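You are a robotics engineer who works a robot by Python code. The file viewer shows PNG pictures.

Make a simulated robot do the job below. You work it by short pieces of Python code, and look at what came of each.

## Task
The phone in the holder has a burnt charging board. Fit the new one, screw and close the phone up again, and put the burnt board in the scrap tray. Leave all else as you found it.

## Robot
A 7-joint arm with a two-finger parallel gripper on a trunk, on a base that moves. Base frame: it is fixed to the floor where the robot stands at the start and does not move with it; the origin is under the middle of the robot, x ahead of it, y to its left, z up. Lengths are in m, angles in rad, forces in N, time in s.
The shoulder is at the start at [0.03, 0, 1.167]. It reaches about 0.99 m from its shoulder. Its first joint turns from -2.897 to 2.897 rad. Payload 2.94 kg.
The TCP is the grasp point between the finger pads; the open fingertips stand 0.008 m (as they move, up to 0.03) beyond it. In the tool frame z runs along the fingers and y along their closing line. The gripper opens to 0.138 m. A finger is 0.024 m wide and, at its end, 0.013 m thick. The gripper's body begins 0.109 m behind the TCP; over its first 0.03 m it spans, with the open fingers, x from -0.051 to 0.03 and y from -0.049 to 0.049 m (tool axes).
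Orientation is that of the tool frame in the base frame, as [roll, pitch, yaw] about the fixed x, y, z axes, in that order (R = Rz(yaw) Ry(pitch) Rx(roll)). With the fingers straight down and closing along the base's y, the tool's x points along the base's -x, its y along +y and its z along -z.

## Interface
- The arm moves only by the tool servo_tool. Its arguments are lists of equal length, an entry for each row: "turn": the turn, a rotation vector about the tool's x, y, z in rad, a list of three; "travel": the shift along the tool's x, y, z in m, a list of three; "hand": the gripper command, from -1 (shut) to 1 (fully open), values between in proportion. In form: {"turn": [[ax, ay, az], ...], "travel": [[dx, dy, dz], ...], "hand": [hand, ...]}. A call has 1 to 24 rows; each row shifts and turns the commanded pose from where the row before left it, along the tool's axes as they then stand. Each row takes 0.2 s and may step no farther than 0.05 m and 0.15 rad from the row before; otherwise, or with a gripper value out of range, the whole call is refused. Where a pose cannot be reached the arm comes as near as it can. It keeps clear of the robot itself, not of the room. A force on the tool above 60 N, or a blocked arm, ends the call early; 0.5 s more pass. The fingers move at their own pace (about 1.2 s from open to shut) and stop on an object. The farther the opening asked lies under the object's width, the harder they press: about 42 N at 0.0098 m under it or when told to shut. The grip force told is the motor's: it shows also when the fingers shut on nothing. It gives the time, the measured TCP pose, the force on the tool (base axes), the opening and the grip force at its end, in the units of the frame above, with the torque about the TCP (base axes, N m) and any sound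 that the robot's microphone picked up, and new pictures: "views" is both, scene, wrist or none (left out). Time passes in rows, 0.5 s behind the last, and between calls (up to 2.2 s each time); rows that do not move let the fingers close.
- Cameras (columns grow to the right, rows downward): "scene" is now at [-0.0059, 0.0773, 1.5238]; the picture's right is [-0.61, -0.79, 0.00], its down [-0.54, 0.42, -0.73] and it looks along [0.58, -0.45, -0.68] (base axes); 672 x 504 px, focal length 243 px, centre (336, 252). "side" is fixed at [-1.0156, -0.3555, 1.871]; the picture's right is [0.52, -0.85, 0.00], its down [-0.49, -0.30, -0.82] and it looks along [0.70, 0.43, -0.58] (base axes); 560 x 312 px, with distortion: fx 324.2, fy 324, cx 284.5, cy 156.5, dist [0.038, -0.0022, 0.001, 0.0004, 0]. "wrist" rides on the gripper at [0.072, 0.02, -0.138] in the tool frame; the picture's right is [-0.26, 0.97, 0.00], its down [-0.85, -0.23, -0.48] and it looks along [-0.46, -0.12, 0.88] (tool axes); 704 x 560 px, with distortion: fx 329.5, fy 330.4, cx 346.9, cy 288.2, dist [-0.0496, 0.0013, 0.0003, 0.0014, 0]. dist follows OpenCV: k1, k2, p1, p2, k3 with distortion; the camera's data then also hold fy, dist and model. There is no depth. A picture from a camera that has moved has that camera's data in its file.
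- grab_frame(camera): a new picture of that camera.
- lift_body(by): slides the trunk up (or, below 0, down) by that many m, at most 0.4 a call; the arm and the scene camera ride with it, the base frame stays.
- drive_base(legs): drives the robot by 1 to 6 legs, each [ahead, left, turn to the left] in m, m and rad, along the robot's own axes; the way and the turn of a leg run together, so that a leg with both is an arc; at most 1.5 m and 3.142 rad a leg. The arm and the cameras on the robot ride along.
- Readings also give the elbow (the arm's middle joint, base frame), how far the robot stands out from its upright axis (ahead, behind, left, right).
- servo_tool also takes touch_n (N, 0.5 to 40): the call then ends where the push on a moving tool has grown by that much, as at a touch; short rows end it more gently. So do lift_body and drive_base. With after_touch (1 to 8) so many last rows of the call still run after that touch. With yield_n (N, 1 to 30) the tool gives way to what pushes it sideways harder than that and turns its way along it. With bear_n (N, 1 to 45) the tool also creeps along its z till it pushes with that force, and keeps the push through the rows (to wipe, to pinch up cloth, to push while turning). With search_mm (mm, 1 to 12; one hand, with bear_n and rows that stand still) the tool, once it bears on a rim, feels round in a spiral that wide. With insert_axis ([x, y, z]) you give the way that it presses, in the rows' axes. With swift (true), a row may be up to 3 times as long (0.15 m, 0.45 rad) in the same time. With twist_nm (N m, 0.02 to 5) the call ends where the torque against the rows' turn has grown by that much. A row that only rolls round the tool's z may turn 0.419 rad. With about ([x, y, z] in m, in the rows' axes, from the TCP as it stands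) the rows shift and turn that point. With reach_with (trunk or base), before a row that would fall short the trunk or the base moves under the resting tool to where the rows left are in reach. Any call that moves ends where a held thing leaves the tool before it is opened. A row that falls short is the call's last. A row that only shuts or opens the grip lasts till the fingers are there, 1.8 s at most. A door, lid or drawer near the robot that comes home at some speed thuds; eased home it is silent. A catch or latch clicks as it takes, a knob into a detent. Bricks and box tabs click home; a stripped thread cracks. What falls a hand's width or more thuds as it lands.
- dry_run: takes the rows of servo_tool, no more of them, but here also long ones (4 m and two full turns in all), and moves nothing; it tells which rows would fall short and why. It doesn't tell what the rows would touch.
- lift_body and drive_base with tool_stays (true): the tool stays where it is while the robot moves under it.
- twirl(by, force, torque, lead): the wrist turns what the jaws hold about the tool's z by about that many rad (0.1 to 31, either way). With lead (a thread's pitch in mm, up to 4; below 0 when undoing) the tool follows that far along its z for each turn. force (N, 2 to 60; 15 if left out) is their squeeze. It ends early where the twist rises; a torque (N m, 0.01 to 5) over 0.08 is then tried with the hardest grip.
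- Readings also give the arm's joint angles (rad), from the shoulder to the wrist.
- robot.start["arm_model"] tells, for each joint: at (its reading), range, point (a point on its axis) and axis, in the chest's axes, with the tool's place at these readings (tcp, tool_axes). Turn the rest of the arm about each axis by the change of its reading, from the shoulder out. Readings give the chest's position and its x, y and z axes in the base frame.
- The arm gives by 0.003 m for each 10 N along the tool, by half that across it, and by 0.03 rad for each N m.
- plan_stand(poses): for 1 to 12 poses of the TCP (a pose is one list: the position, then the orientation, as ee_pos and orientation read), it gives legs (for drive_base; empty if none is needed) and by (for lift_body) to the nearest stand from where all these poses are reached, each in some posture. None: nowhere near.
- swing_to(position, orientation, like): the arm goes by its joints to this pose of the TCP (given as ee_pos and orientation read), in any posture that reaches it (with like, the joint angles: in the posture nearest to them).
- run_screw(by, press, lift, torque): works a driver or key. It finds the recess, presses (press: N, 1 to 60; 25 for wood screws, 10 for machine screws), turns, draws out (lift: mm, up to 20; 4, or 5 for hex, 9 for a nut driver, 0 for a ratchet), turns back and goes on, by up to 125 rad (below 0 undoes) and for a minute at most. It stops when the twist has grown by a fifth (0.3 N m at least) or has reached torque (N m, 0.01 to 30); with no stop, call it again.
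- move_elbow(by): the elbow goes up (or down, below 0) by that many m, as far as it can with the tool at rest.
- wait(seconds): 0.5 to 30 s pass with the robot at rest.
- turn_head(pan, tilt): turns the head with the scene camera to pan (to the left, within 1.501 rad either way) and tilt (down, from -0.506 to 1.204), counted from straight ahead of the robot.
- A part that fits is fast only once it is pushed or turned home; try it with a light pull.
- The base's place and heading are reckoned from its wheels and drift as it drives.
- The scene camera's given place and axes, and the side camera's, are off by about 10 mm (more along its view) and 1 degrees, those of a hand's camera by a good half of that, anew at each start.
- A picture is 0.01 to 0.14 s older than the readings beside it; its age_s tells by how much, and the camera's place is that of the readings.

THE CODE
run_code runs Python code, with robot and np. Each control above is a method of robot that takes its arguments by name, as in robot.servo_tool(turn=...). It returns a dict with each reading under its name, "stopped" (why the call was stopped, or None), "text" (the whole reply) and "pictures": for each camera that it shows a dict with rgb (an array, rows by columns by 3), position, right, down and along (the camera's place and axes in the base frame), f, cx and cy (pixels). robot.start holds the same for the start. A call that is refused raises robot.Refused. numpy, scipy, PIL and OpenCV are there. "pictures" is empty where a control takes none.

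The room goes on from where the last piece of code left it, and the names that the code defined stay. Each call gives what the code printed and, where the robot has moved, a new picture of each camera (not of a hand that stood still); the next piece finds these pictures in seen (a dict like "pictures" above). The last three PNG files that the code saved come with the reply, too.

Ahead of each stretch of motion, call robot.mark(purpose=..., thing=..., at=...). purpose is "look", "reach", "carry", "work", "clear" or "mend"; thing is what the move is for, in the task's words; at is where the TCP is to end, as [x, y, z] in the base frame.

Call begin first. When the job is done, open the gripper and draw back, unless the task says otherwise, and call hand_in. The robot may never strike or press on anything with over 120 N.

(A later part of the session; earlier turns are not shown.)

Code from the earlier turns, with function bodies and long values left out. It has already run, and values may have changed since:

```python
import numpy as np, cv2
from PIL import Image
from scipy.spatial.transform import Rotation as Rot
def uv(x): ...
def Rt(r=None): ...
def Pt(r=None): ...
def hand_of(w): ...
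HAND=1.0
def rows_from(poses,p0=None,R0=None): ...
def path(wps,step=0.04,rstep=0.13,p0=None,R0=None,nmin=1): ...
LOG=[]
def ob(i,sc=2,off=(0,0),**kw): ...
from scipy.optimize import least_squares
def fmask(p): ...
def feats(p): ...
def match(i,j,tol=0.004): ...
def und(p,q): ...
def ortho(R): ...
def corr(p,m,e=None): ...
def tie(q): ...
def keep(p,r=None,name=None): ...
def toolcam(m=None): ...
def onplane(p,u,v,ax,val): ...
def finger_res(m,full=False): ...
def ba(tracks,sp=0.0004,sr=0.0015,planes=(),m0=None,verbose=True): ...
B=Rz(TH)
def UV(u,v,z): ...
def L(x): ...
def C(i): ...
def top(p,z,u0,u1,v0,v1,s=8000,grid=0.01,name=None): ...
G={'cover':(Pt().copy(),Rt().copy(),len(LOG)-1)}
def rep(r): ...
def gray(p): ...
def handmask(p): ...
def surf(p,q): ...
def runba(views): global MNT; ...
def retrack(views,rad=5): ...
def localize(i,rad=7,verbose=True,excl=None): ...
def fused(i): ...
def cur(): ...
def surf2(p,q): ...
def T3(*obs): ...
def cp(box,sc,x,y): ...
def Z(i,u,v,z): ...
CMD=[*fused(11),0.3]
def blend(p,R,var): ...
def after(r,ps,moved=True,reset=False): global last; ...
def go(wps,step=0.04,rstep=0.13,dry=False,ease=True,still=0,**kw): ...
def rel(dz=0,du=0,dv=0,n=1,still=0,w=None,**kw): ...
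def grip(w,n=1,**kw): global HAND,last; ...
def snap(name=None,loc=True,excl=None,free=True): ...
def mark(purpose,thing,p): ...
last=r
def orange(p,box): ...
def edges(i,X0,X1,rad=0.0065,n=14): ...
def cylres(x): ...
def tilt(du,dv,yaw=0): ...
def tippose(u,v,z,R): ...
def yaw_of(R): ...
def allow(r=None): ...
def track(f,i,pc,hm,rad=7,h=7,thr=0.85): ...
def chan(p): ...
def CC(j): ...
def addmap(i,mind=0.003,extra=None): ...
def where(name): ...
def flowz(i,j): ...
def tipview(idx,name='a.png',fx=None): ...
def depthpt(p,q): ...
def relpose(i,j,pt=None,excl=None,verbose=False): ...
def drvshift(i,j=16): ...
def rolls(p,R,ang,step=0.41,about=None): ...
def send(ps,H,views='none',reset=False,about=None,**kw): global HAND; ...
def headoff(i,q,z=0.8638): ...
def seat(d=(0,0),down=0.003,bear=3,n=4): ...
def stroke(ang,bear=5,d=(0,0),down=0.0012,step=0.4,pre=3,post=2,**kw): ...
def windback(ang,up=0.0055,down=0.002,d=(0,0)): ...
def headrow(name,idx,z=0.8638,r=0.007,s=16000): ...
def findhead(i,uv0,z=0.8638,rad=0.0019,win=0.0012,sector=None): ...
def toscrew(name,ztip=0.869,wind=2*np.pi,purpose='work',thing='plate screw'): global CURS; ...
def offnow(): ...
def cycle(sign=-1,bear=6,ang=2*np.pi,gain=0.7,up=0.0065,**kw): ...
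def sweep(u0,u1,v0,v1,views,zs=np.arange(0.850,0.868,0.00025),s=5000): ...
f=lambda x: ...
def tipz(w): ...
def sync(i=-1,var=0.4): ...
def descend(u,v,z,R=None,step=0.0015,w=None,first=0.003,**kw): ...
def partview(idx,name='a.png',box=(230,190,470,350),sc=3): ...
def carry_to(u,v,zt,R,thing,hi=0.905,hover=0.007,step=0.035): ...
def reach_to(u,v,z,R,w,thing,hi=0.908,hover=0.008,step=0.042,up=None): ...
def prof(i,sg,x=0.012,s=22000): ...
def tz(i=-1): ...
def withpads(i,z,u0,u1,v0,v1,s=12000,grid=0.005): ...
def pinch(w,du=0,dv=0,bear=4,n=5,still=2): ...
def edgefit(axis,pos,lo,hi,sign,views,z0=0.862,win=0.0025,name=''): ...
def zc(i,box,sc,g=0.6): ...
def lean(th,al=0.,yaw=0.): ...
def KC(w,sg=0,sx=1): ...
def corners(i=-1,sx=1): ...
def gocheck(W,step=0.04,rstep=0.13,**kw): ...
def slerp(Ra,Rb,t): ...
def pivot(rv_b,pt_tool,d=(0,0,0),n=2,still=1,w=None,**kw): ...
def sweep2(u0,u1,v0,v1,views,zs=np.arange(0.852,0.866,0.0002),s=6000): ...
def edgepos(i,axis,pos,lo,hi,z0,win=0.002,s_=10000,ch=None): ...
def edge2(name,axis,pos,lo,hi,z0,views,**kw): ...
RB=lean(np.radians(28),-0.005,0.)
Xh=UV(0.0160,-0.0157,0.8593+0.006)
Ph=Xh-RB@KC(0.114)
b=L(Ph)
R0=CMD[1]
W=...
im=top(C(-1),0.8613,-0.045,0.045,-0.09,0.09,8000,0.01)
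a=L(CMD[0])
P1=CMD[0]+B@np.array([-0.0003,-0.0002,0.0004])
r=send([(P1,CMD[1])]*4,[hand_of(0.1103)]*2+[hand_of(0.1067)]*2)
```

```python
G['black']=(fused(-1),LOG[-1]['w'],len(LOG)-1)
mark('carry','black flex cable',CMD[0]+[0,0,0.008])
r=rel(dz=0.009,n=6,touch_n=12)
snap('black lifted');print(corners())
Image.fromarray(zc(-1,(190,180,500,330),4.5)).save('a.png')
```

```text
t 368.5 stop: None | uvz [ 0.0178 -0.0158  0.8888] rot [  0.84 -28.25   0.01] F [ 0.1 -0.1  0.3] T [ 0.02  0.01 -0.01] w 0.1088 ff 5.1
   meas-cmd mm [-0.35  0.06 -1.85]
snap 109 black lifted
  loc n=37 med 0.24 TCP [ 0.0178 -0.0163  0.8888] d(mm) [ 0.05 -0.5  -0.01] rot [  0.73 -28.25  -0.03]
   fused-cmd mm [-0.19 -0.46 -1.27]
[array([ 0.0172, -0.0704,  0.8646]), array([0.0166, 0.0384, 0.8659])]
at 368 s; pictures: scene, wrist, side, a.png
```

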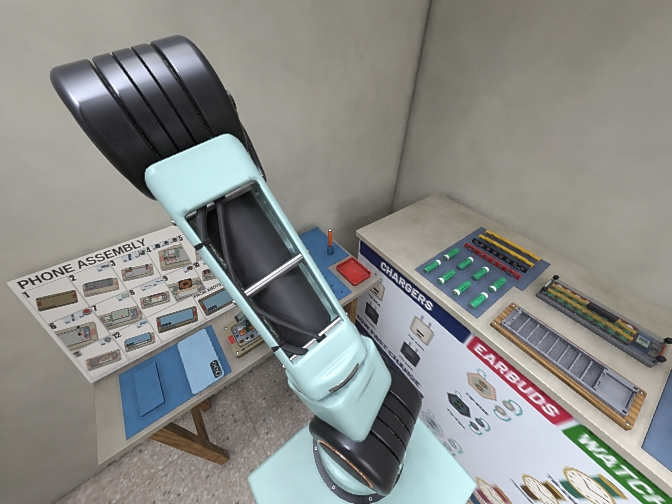

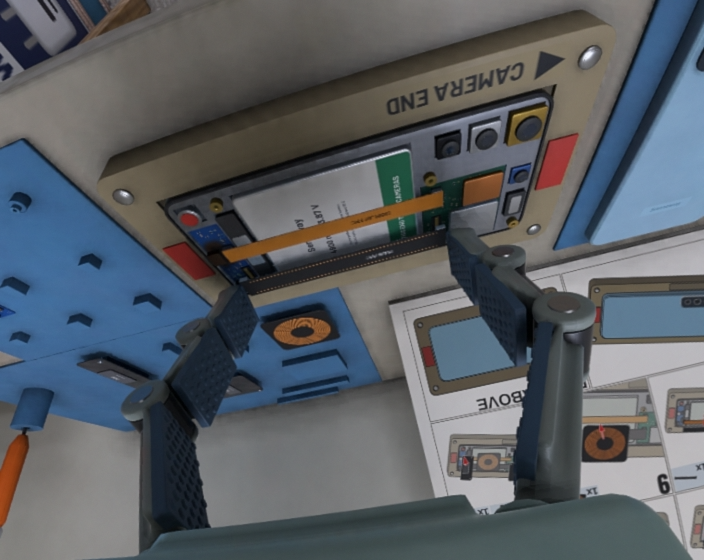

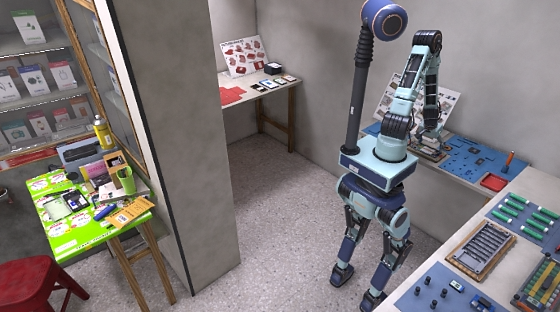

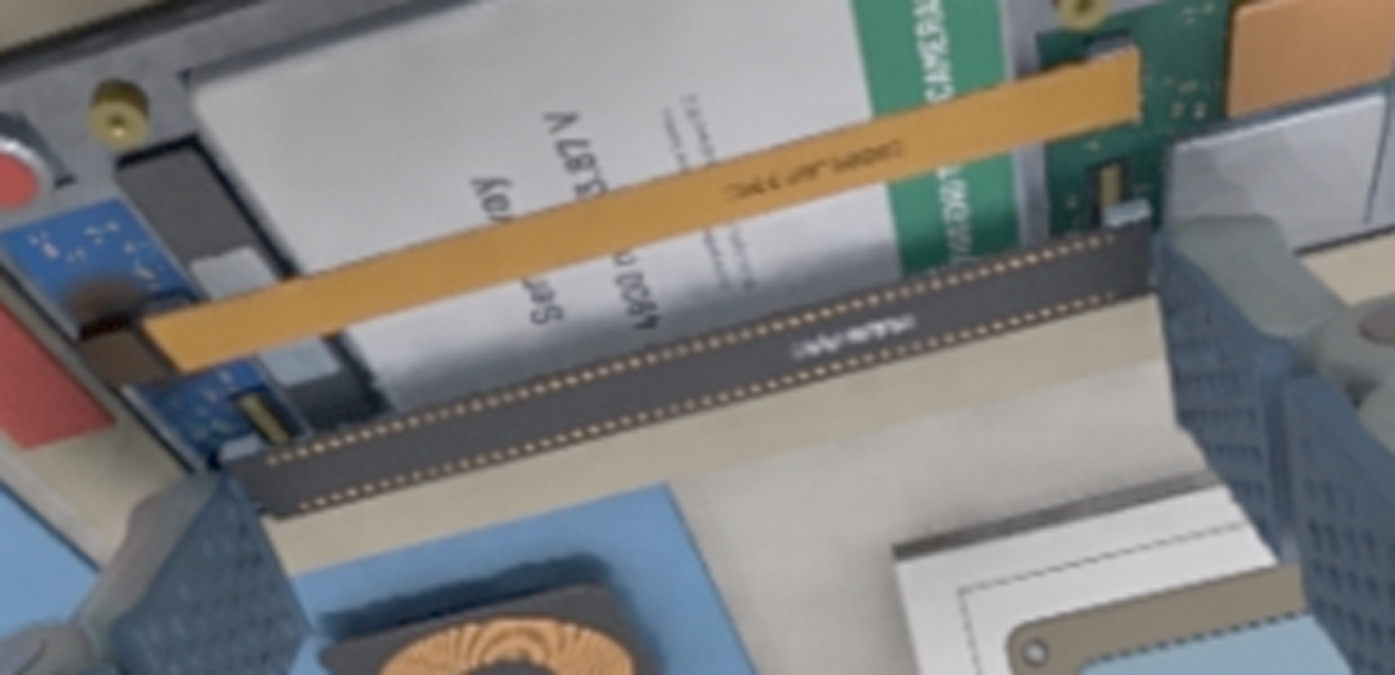

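```python
ims=[]
for i in (11,75):
    im=top(C(i),0.8415,-0.08,0.17,-0.42,-0.08,2800,0.02);ims.append((255*(im/255.)**0.7).astype('u1'))
Image.fromarray(np.vstack(ims)).save('a.png')
```

```text
at 368 s; pictures: a.png
```

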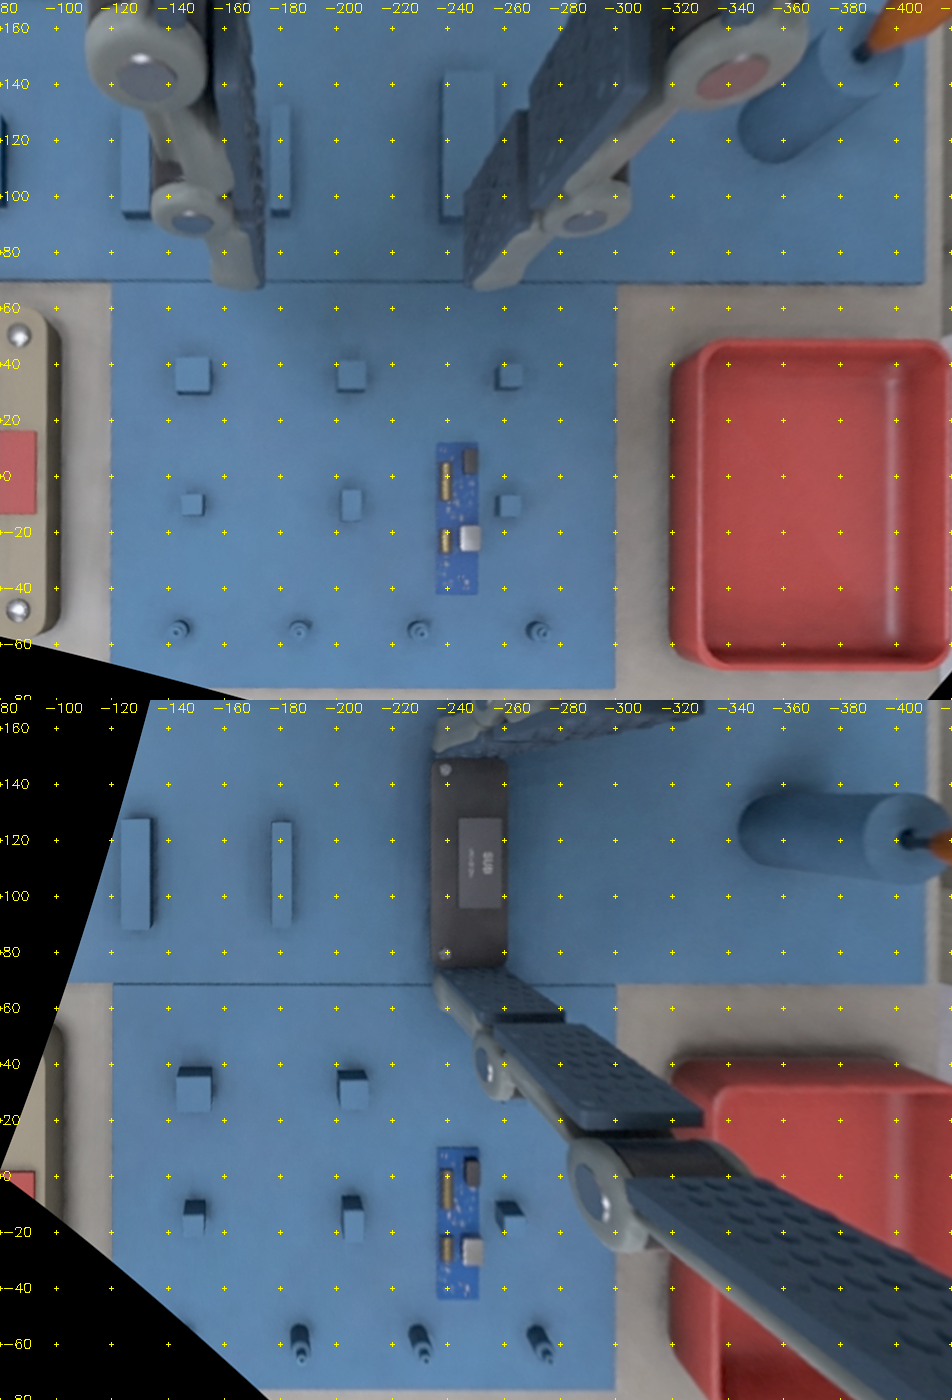

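```python
sync();RBg=G['black'][0][1].copy()
tg=np.array([0.0345,-0.174,0.8707]);mark('carry','black flex cable',UV(*tg))
W=[(UV(0.019,-0.024,0.896),RBg),(UV(0.032,-0.160,0.893),RBg),(UV(tg[0],tg[1],tg[2]+0.006),RBg,None,0.012)]
r=gocheck(W,step=0.03)
snap('black over rest');print(corners())
im=top(C(-1),0.8495,-0.06,0.08,-0.28,-0.10,7000,0.01);Image.fromarray((255*(im/255.)**0.7).astype('u1')).save('a.png')
im=top(C(11),0.8495,-0.06,0.08,-0.28,-0.10,7000,0.01);Image.fromarray((255*(im/255.)**0.7).astype('u1')).save('b.png')
```

```text
t 370.5 stop: None | uvz [ 0.0359 -0.1734  0.881 ] rot [  0.78 -28.13  -0.1 ] F [-0.4 -0.2  0.1] T [-0.01  0.01 -0.02] w 0.1088 ff 5.5
   meas-cmd mm [1.38 0.62 4.3 ]
snap 110 black over rest
  loc n=14 med 0.34 TCP [ 0.0347 -0.1731  0.8799] d(mm) [-1.16  0.31 -1.14] rot [  0.77 -28.13  -0.02]
   fused-cmd mm [-0.29  0.7   1.56]
[array([ 0.034 , -0.2272,  0.8557]), array([ 0.0334, -0.1184,  0.8569])]
at 370 s; pictures: scene, wrist, side, a.png, b.png
```

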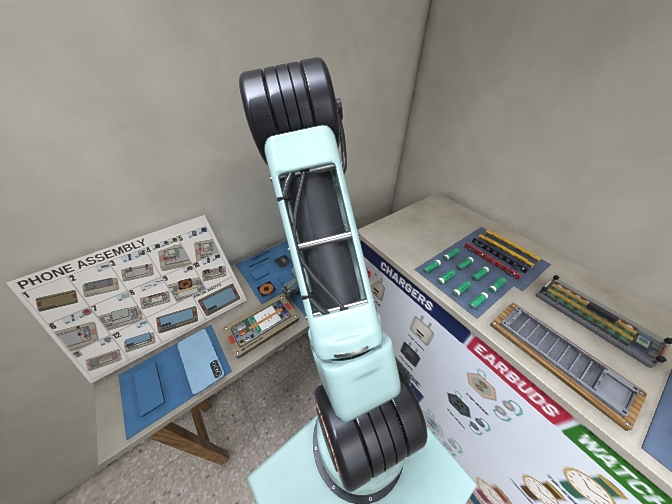

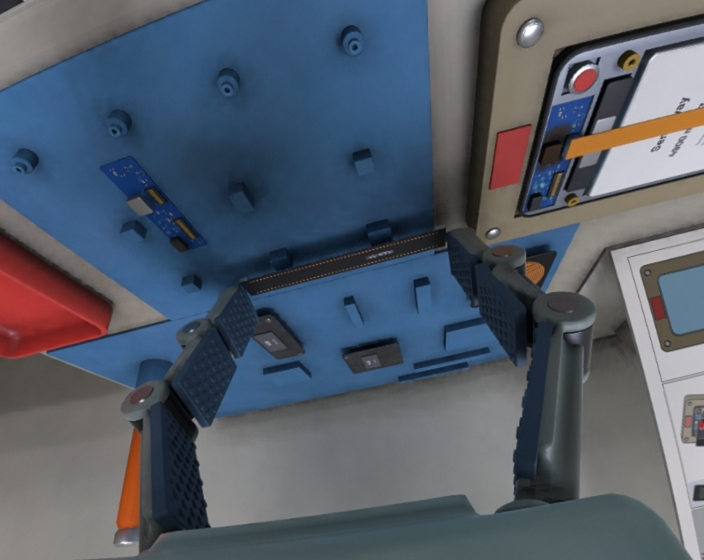

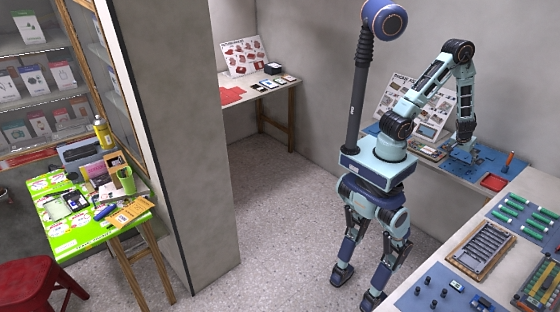

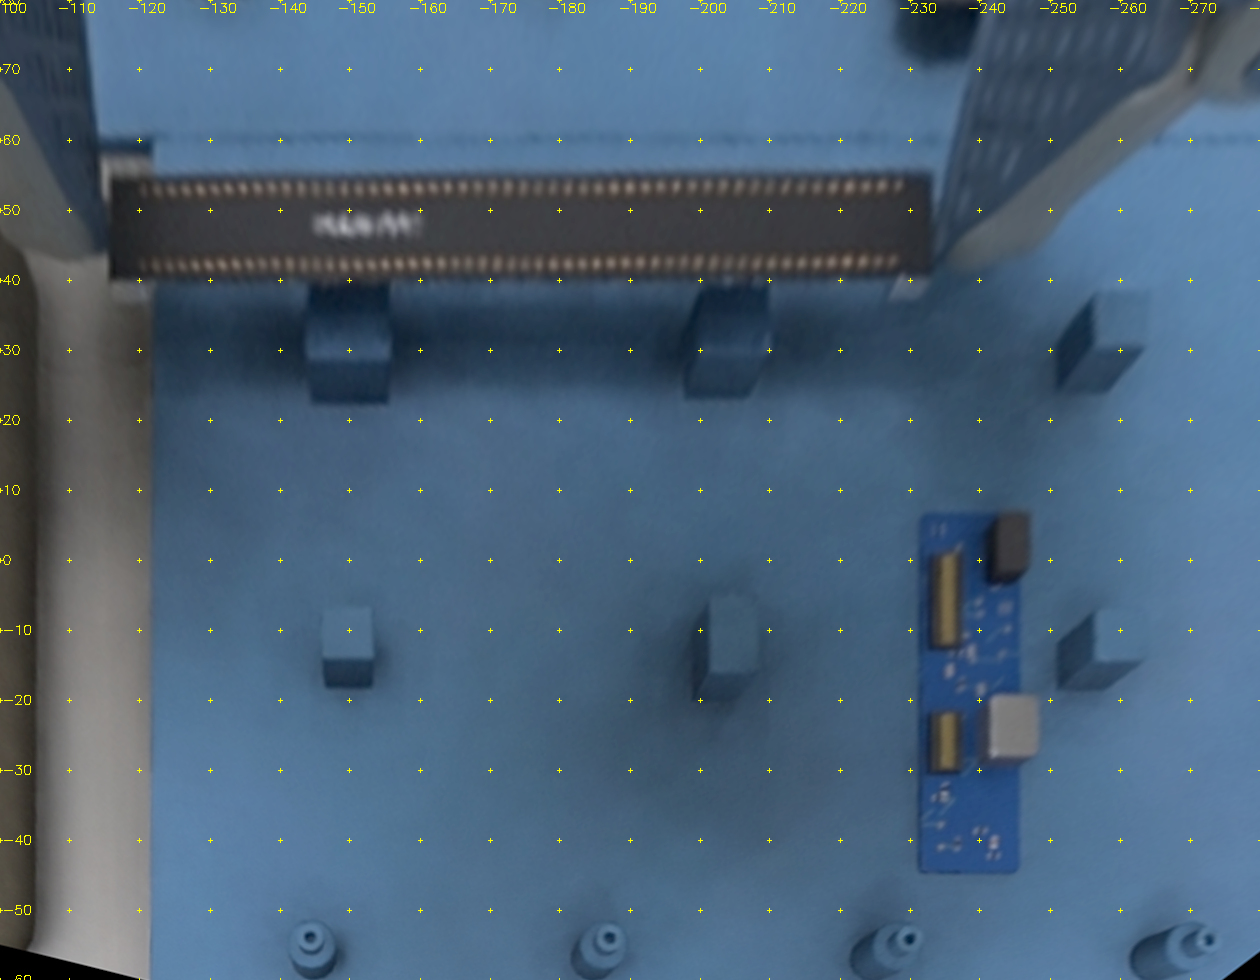

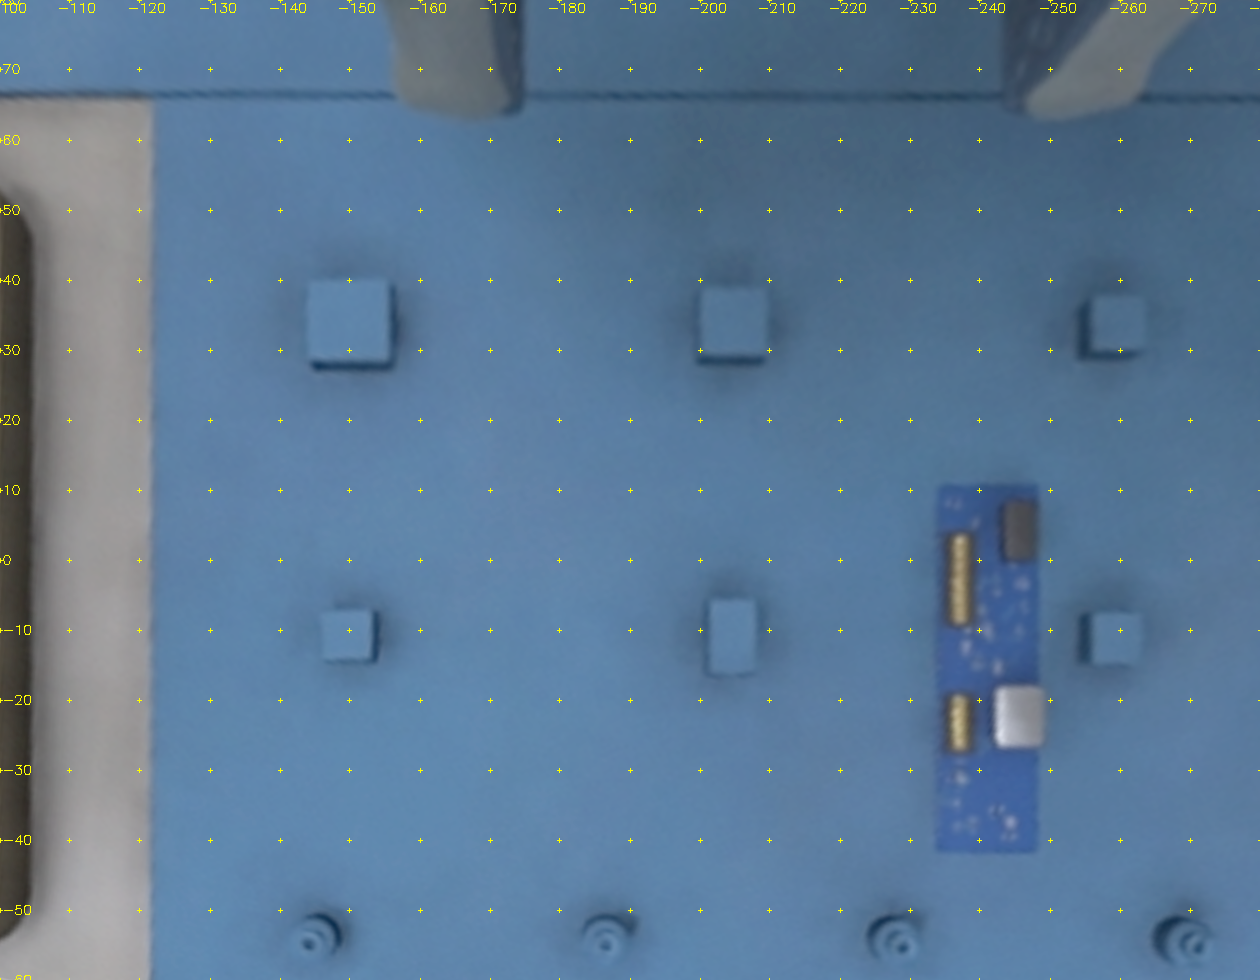

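```python
sync();tg=np.array([0.033,-0.174,0.8707]);mark('carry','black flex cable',UV(*tg))
r=descend(tg[0],tg[1],tg[2]-0.0025,R=RBg,step=0.0008,first=0.0055,touch_n=1.5)
snap('black on rest');print(corners());G['black_rest']=(fused(-1),LOG[-1]['w'],len(LOG)-1)
Image.fromarray(np.vstack([zc(109,(190,200,500,320),4.5),zc(-1,(190,200,500,320),4.5)])).save('a.png')
```

```text
t 371.9 stop: stopped in row 5: the force on the tool changed by as much as was asked; the commanded pose now lies on the row's line, as far along as the tool got | uvz [ 0.0326 -0.1742  0.8726] rot [  0.78 -28.19   0.01] F [-0.3  1.4 -0.4] T [ 0.    0.05 -0.04] w 0.1088 ff 4.9
snap 111 black on rest
  loc n=10 med 0.27 TCP [ 0.0322 -0.1739  0.8722] d(mm) [-0.39  0.28 -0.35] rot [  0.75 -28.16  -0.  ]
   fused-cmd mm [-0.82  0.09 -0.35]
[array([ 0.0315, -0.228 ,  0.8481]), array([ 0.0308, -0.1192,  0.8493])]
at 372 s; pictures: scene, wrist, side, a.png
```

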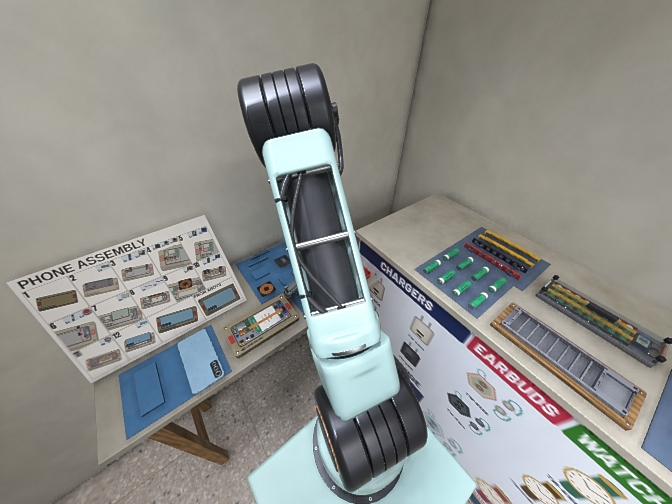

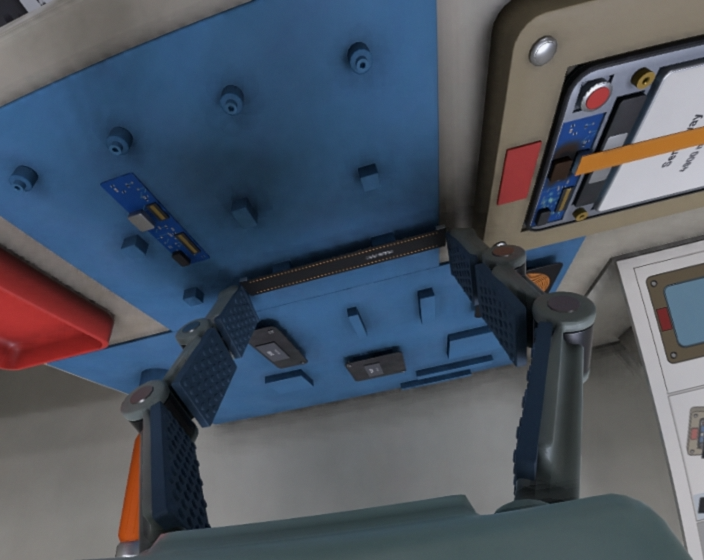

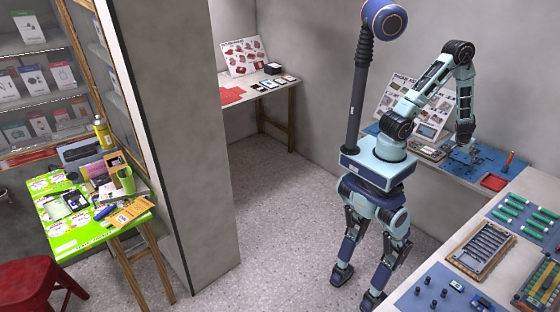

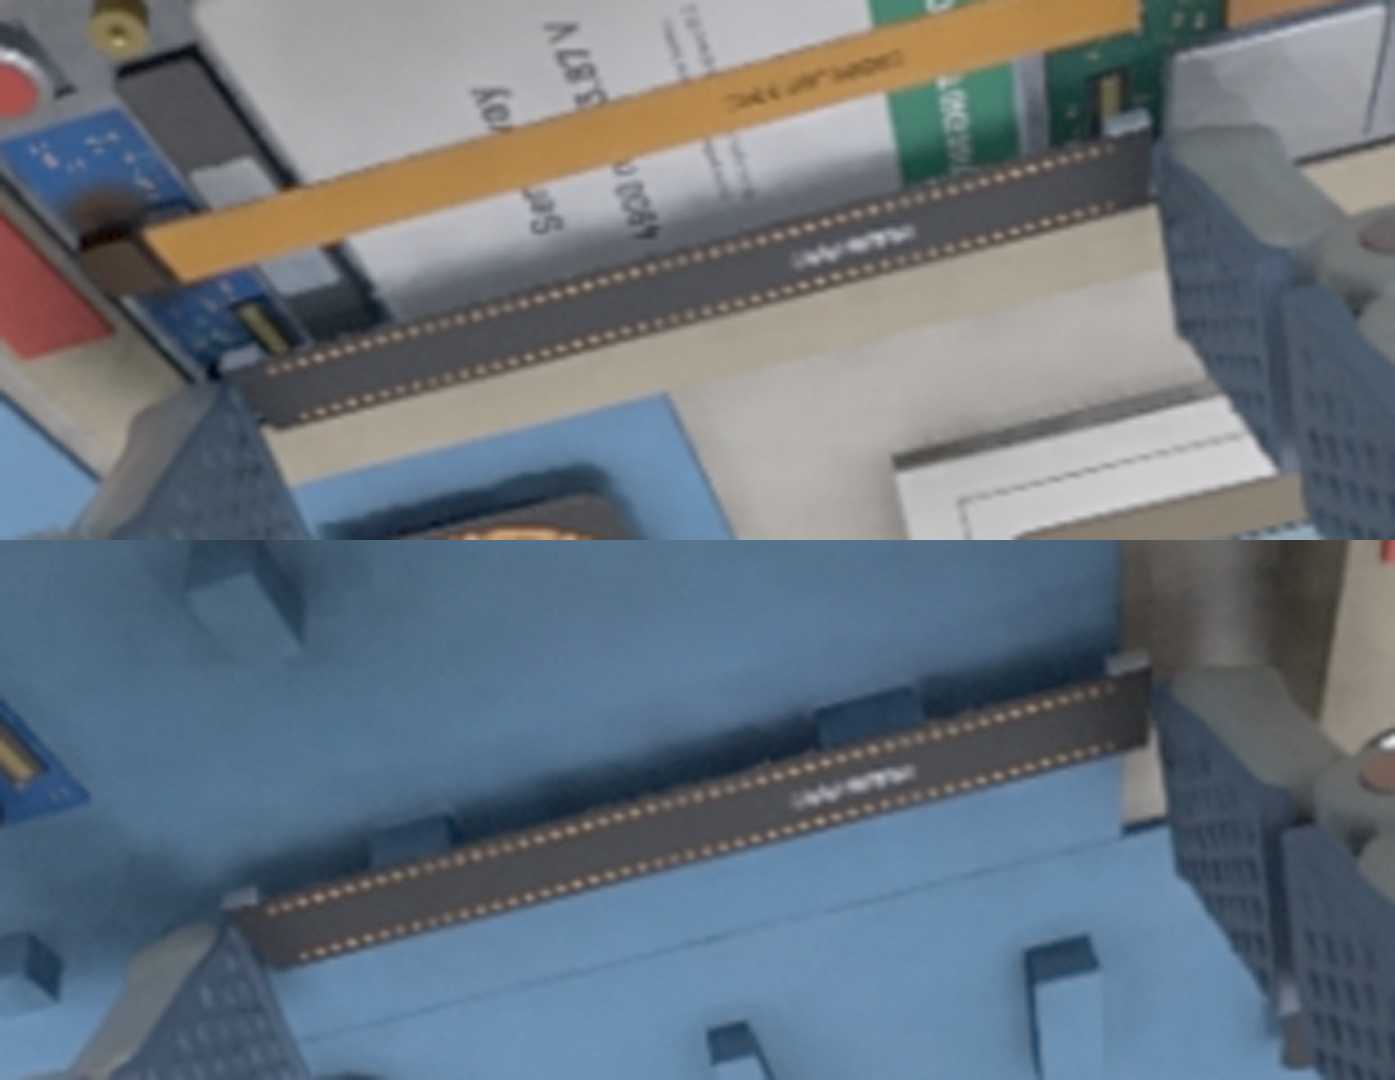

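```python
mark('clear','black flex cable',CMD[0]+[0,0,0.015]);sync();r=grip(0.114);snap('black released')
RO=lean(np.radians(-28),0.,-np.pi/2)
Xh=UV(-0.0012,-0.068,0.8589+0.005);Ph=Xh-RO@KC(0.016,0,-1);print(L(Ph))
a=L(CMD[0]);b=L(Ph);R0=CMD[1]
W=[(UV(a[0],a[1],a[2]+0.016),R0),(UV(a[0]-0.003,a[1]+0.008,0.905),slerp(R0,RO,0.06),hand_of(0.108)),(UV(b[0]+0.003,b[1]-0.008,0.908),slerp(R0,RO,0.97),hand_of(0.016)),(Ph,RO,None,0.008)]
mark('reach','orange flex cable',Ph);r=gocheck(W,step=0.04,rstep=0.145)
if r: snap('over orange');print(corners(-1,-1));print(np.round(r['joint angles'],2))
im=top(C(-1),0.8613,-0.045,0.045,-0.09,0.09,8000,0.01);Image.fromarray((255*(im/255.)**0.7).astype('u1')).save('a.png')
```

```text
t 372.5 stop: None | uvz [ 0.0326 -0.1742  0.8726] rot [  0.78 -28.19   0.01] F [-0.2 -0.1 -0.5] T [-0.03  0.01  0.  ] w 0.1143 ff 0.1
   > mean force: [0.19, 0.03, 0.22]
snap 112 black released
  loc n=8 med 0.79 TCP [ 0.0323 -0.1738  0.8721] d(mm) [-0.3   0.4  -0.45] rot [  0.73 -28.16   0.02]
   fused-cmd mm [ 0.09  0.12 -0.1 ]
[-0.0012 -0.0707  0.8945]
would fall short: row 13, 14, 16 (row 13: joint 7 at its end (1 is at the shoulder); short by 0.007 m and 0.14 rad; another posture of the arm reaches the last pose; with reach_with the robot looks for a place from which the rows are in reach)
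at 373 s; pictures: scene, wrist, side, a.png
```

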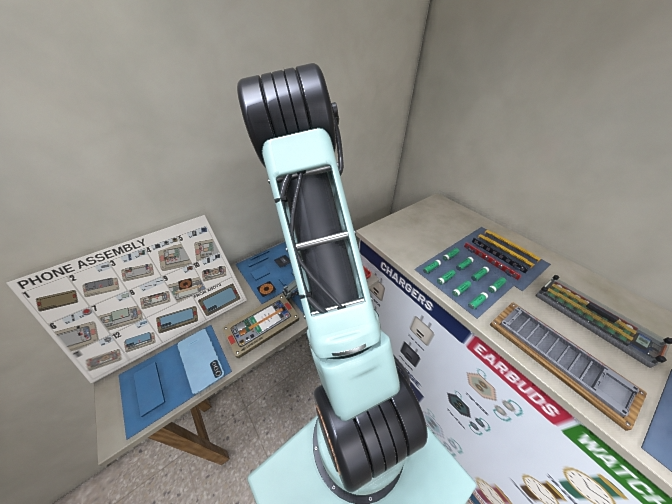

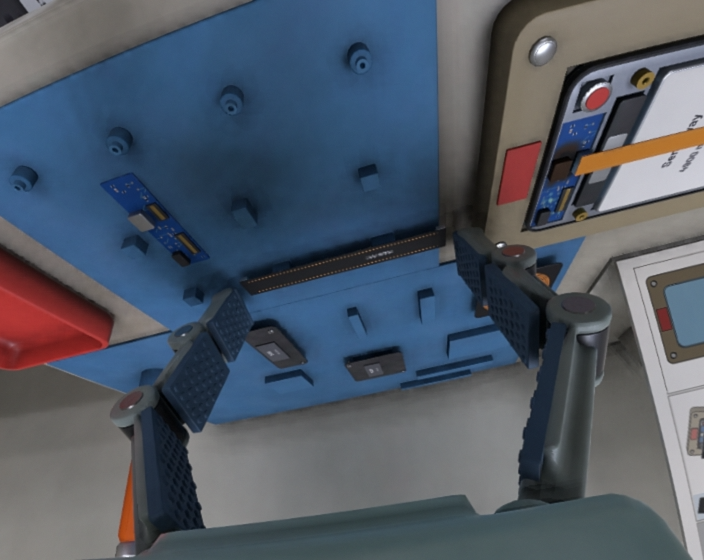

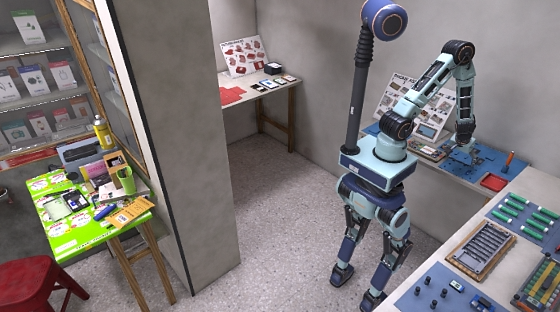

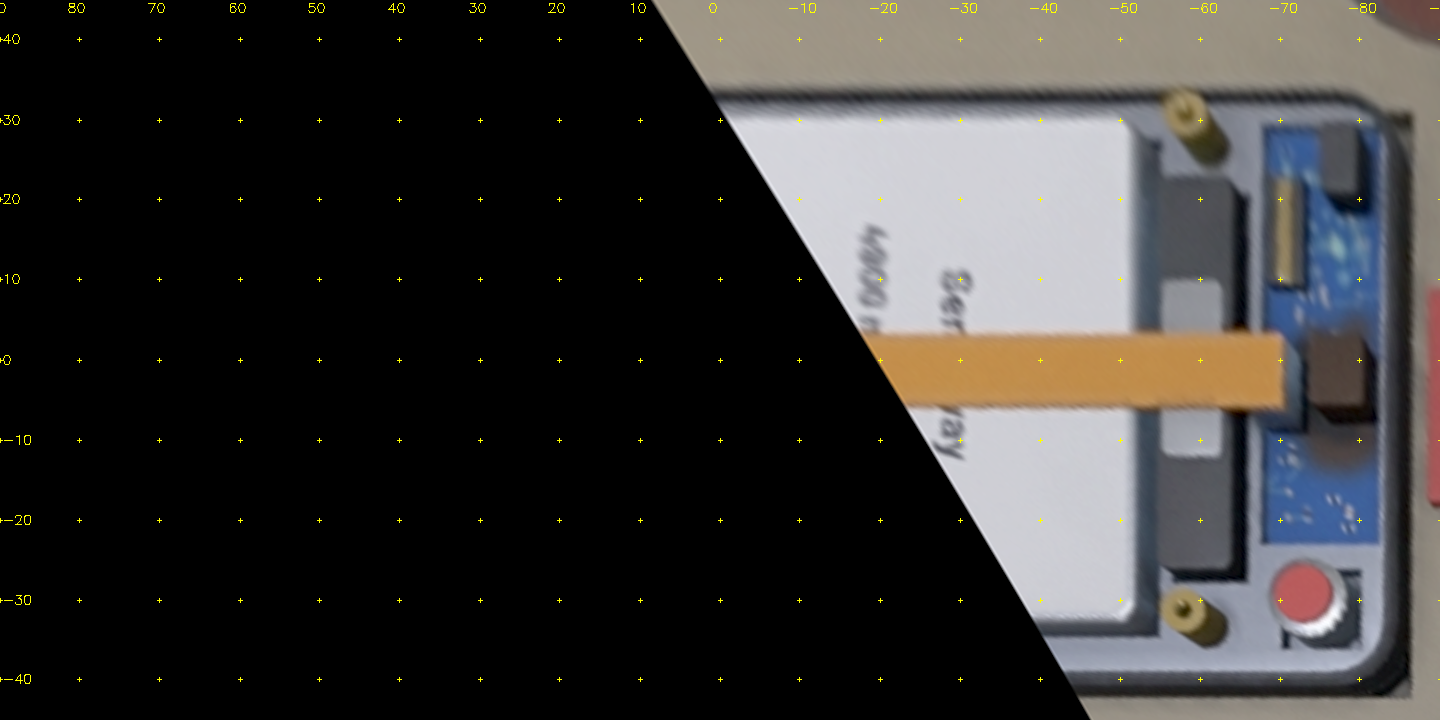

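```python
am=robot.start['arm_model'];print(am);print(last['joint angles'],last['elbow'])
def drytest(W,step=0.04,rstep=0.145):
    ps,H=path(W,step,rstep,CMD[0],CMD[1]);T,V=rows_from(ps,CMD[0],CMD[1]);return len(T),robot.dry_run(turn=T[:24],travel=V[:24],hand=H[:24])['text']
for th in (-28,-22,-15):
    RO=lean(np.radians(th),0.,-np.pi/2);Ph=Xh-RO@KC(0.016,0,-1);b=L(Ph)
    W=[(UV(a[0],a[1],a[2]+0.016),R0),(UV(a[0]-0.003,a[1]+0.008,0.905),slerp(R0,RO,0.06),hand_of(0.108)),(UV(b[0]+0.003,b[1]-0.008,0.908),slerp(R0,RO,0.97),hand_of(0.016)),(Ph,RO,None,0.008)]
    print(th,drytest(W))
```

```text
{'at': [1.18944, 0.31468, -0.07173, 1.91061, 0.02793, 0.91717, -1.27461], 'range': [[-2.86234, 2.86234], [-1.46608, 2.05949], [-2.56563, 2.56563], [0.03491, 2.56563], [-2.86234, 2.86234], [-2.00713, 2.00713], [-3.00197, 3.00197]], 'point': [[0.03, 0.0, -0.14], [0.03, 0.0, 0.0], [0.0424, -0.031, 0.1027], [0.0813, -0.1345, 0.3318], [0.1142, -0.2391, 0.2908], [0.1694, -0.4198, 0.146], [0.1694, -0.4198, 0.076]], 'axis': [[0.0, 0.0, -1.0], [0.9282, 0.3722, 0.0], [0.1152, -0.2874, 0.9509], [0.9511, 0.308, -0.0222], [0.2317, -0.7593, -0.6082], [0.9565, 0.2918, 0.0], [0.0, 0.0, -1.0]], 'slides': [False, False, False, False, False, False, False], 'tcp': [0.1694, -0.4198, -0.126], 'tool_axes': [[-1.0, 0.0, 0.0], [0.0, 1.0, 0.0], [0.0, 0.0, -1.0]]}
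[0.237, 0.628, -0.262, 2.29, -1.035, -0.421, 0.658] [0.4654, -0.2648, 1.4422]
-28 (16, 'would fall short: row 13, 14, 16 (row 13: joint 7 at its end (1 is at the shoulder); short by 0.007 m and 0.14 rad; another posture of the arm reaches the last pose; with reach_with the robot looks for a place from which the rows are in reach)')
-22 (15, 'would fall short: row 12, 13, 14, 15 (row 12: joint 7 at its end (1 is at the shoulder); short by 0.008 m and 0.157 rad; another posture of the arm reaches the last pose; with reach_with the robot looks for a place from which the rows are in reach)')
-15 (16, 'would fall short: row 11, 12, 13, 14, 15, 16 (row 11: joint 7 at its end (1 is at the shoulder); short by 0.002 m and 0.052 rad; another posture of the arm reaches the last pose; with reach_with the robot looks for a place from which the rows are in reach)')
at 373 s; pictures: scene, wrist, side
```

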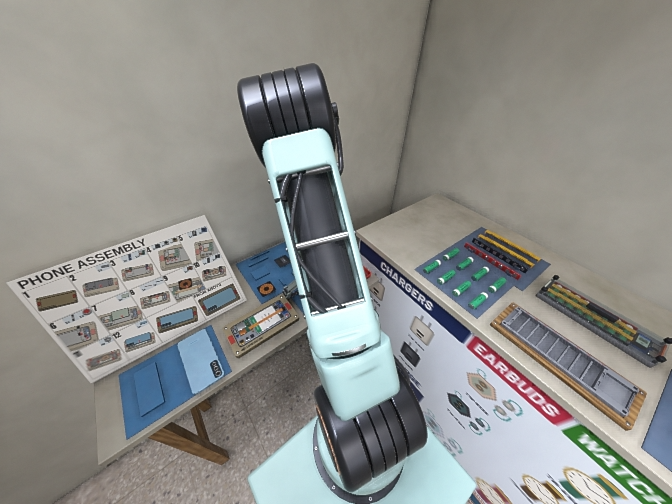

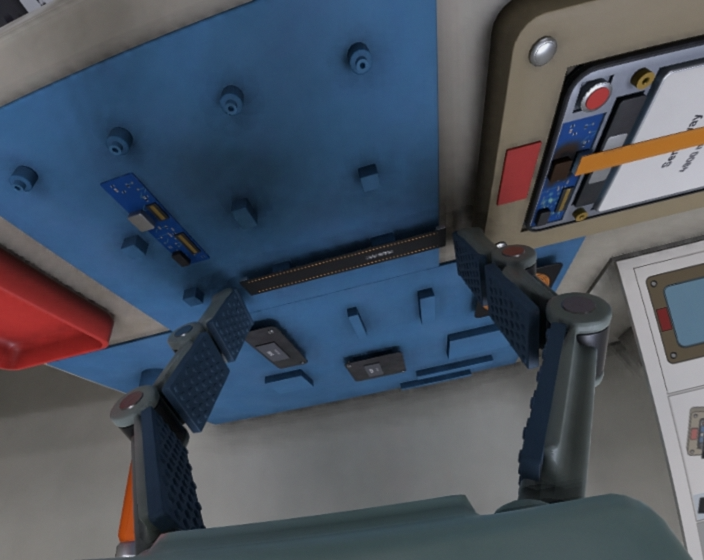

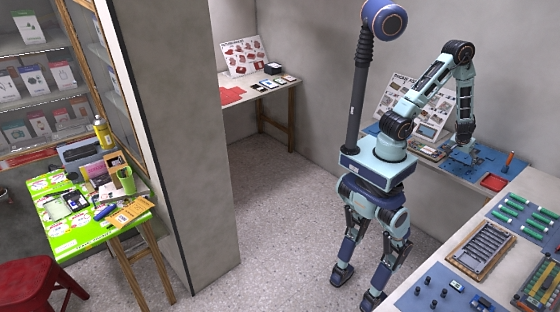

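```python
AT=np.array(am['at']);AP=np.array(am['point']);AX=np.array(am['axis']);AX=AX/np.linalg.norm(AX,axis=1)[:,None];RNG=np.array(am['range'])
def FK(q,r=None):
    r=last if r is None else r;R=np.eye(3);t=np.zeros(3);pts=[]
    for k in range(7):
        pts.append(R@AP[k]+t);Rk=Rot.from_rotvec(AX[k]*(q[k]-AT[k])).as_matrix();t=R@(AP[k]-Rk@AP[k])+t;R=R@Rk
    Cx=np.array(r['chest axes']).T;c0=np.array(r['chest position'])
    return c0+Cx@(R@np.array(am['tcp'])+t),Cx@R@np.array(am['tool_axes']).T,[c0+Cx@p for p in pts]
def IK(P,R,q0):
    def f(q):
        p,Rq,_=FK(q);return np.r_[(p-P)*100,Rot.from_matrix(Rq@R.T).as_rotvec()*30,(q-q0)*0.05]
    return least_squares(f,np.clip(q0,RNG[:,0]+1e-3,RNG[:,1]-1e-3),bounds=(RNG[:,0],RNG[:,1])).x
q0=np.array(last['joint angles']);p,Rq,pts=FK(q0);print(L(p),L(Pt()),np.degrees(Rot.from_matrix(Rq@Rt().T).magnitude()),pts[3])
RO=lean(np.radians(-28),0.,-np.pi/2);Ph=Xh-RO@KC(0.016,0,-1);b=L(Ph)
q1=IK(Ph,RO,np.array([0.69,0.74,0.2,1.96,0.2,0.71,1.14]));print(q1.round(2))
def jpath(qa,qb,Pa,Pb,Ra,Rb,n,hands=None):
    """orientations of the joint-linear way, on a straight line of the TCP"""
    W=[];Ea=Ra@FK(qa)[1].T;Eb=Rb@FK(qb)[1].T
    for k in range(1,n+1):
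        t=k/n;W.append((Pa+(Pb-Pa)*t,slerp(Ea,Eb,t)@FK(qa+(qb-qa)*t)[1],None if hands is None else hands[0]+(hands[1]-hands[0])*t))
    return W
Pa=UV(a[0],a[1],a[2]+0.02);Pb=UV(b[0],b[1]-0.003,0.909)
W=[(Pa,R0)]+jpath(q0,q1,Pa+[0,0,0.018],Pb,R0,RO,14,(HAND,hand_of(0.016)))+[(Ph,RO,None,0.008)]
print(drytest(W,rstep=0.149))
for w_ in W[1:-1]:
    ww=(w_[2]+1)/2*0.138;print(L(w_[0]).round(3),uv(w_[1][:,2]).round(2),round(min(L(w_[0]+w_[1]@np.array([sx*.012,sg*(ww/2+.013),tipz(ww)]))[2] for sx in(1,-1) for sg in (1,-1)),4))
```

```text
[ 0.0333 -0.1724  0.8719] [ 0.0326 -0.1742  0.8726] 0.08891065438453961 [ 0.4663 -0.2635  1.4395]
[0.76 0.72 0.41 1.98 0.27 0.71 0.93]
(17, 'every row is in reach')
[ 0.03  -0.167  0.91 ] [ 0.45 -0.04 -0.89] 0.8853
[ 0.027 -0.16   0.91 ] [ 0.42 -0.09 -0.91] 0.8832
[ 0.025 -0.152  0.91 ] [ 0.38 -0.12 -0.92] 0.8812
[ 0.023 -0.145  0.91 ] [ 0.33 -0.14 -0.93] 0.8794
[ 0.02  -0.138  0.91 ] [ 0.28 -0.14 -0.95] 0.8778
[ 0.018 -0.131  0.91 ] [ 0.23 -0.12 -0.97] 0.8767
[ 0.015 -0.124  0.91 ] [ 0.17 -0.09 -0.98] 0.876
[ 0.013 -0.117  0.91 ] [ 0.13 -0.05 -0.99] 0.876
[ 0.011 -0.109  0.909] [ 0.08  0.01 -1.  ] 0.8766
[ 0.008 -0.102  0.909] [ 0.05  0.09 -0.99] 0.8764
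[ 0.006 -0.095  0.909] [ 0.02  0.17 -0.98] 0.8761
[ 0.004 -0.088  0.909] [ 0.    0.27 -0.96] 0.8763
[ 0.001 -0.081  0.909] [-0.    0.37 -0.93] 0.8771
[-0.001 -0.074  0.909] [-0.    0.47 -0.88] 0.8784
at 373 s; pictures: scene, wrist, side
```

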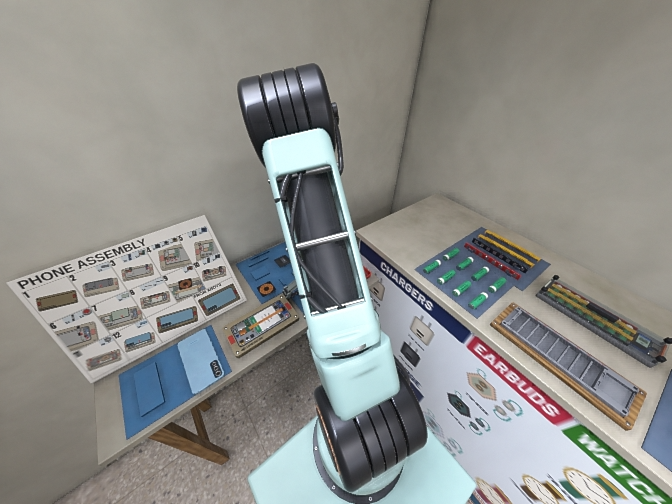

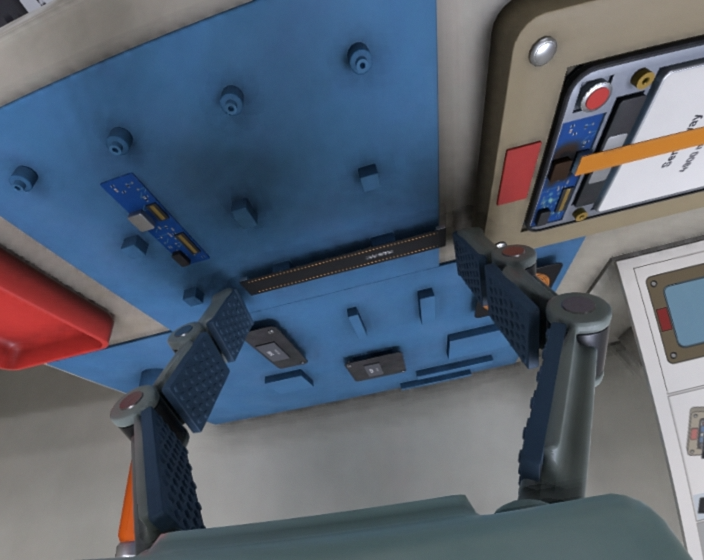

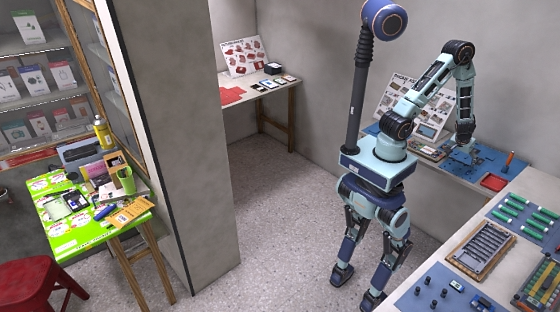

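```python
mark('reach','orange flex cable',Ph);r=go(W,rstep=0.149)
snap('over orange');print(corners(-1,-1));print(np.round(r['joint angles'],2))
im=top(C(-1),0.8613,-0.045,0.045,-0.09,0.09,8000,0.01);Image.fromarray((255*(im/255.)**0.7).astype('u1')).save('a.png')
```

```text
t 376.4 stop: None | uvz [-0.0021 -0.0709  0.8942] rot [  0.38  28.02 -90.06] F [ 0.4 -0.7  0.6] T [-0.04 -0.03 -0.01] w 0.0156 ff 0.1
   meas-cmd mm [-0.85 -0.23 -0.27]
snap 113 over orange
  loc n=37 med 0.11 TCP [-0.0011 -0.071   0.8949] d(mm) [ 0.91 -0.08  0.65] rot [  0.38  28.09 -90.05]
   fused-cmd mm [ 0.36 -0.23  0.48]
[array([-0.0088, -0.0683,  0.8643]), array([ 0.0069, -0.0683,  0.8644])]
[0.9  0.77 0.58 1.98 0.09 0.68 1.08]
at 376 s; pictures: scene, wrist, side, a.png
```

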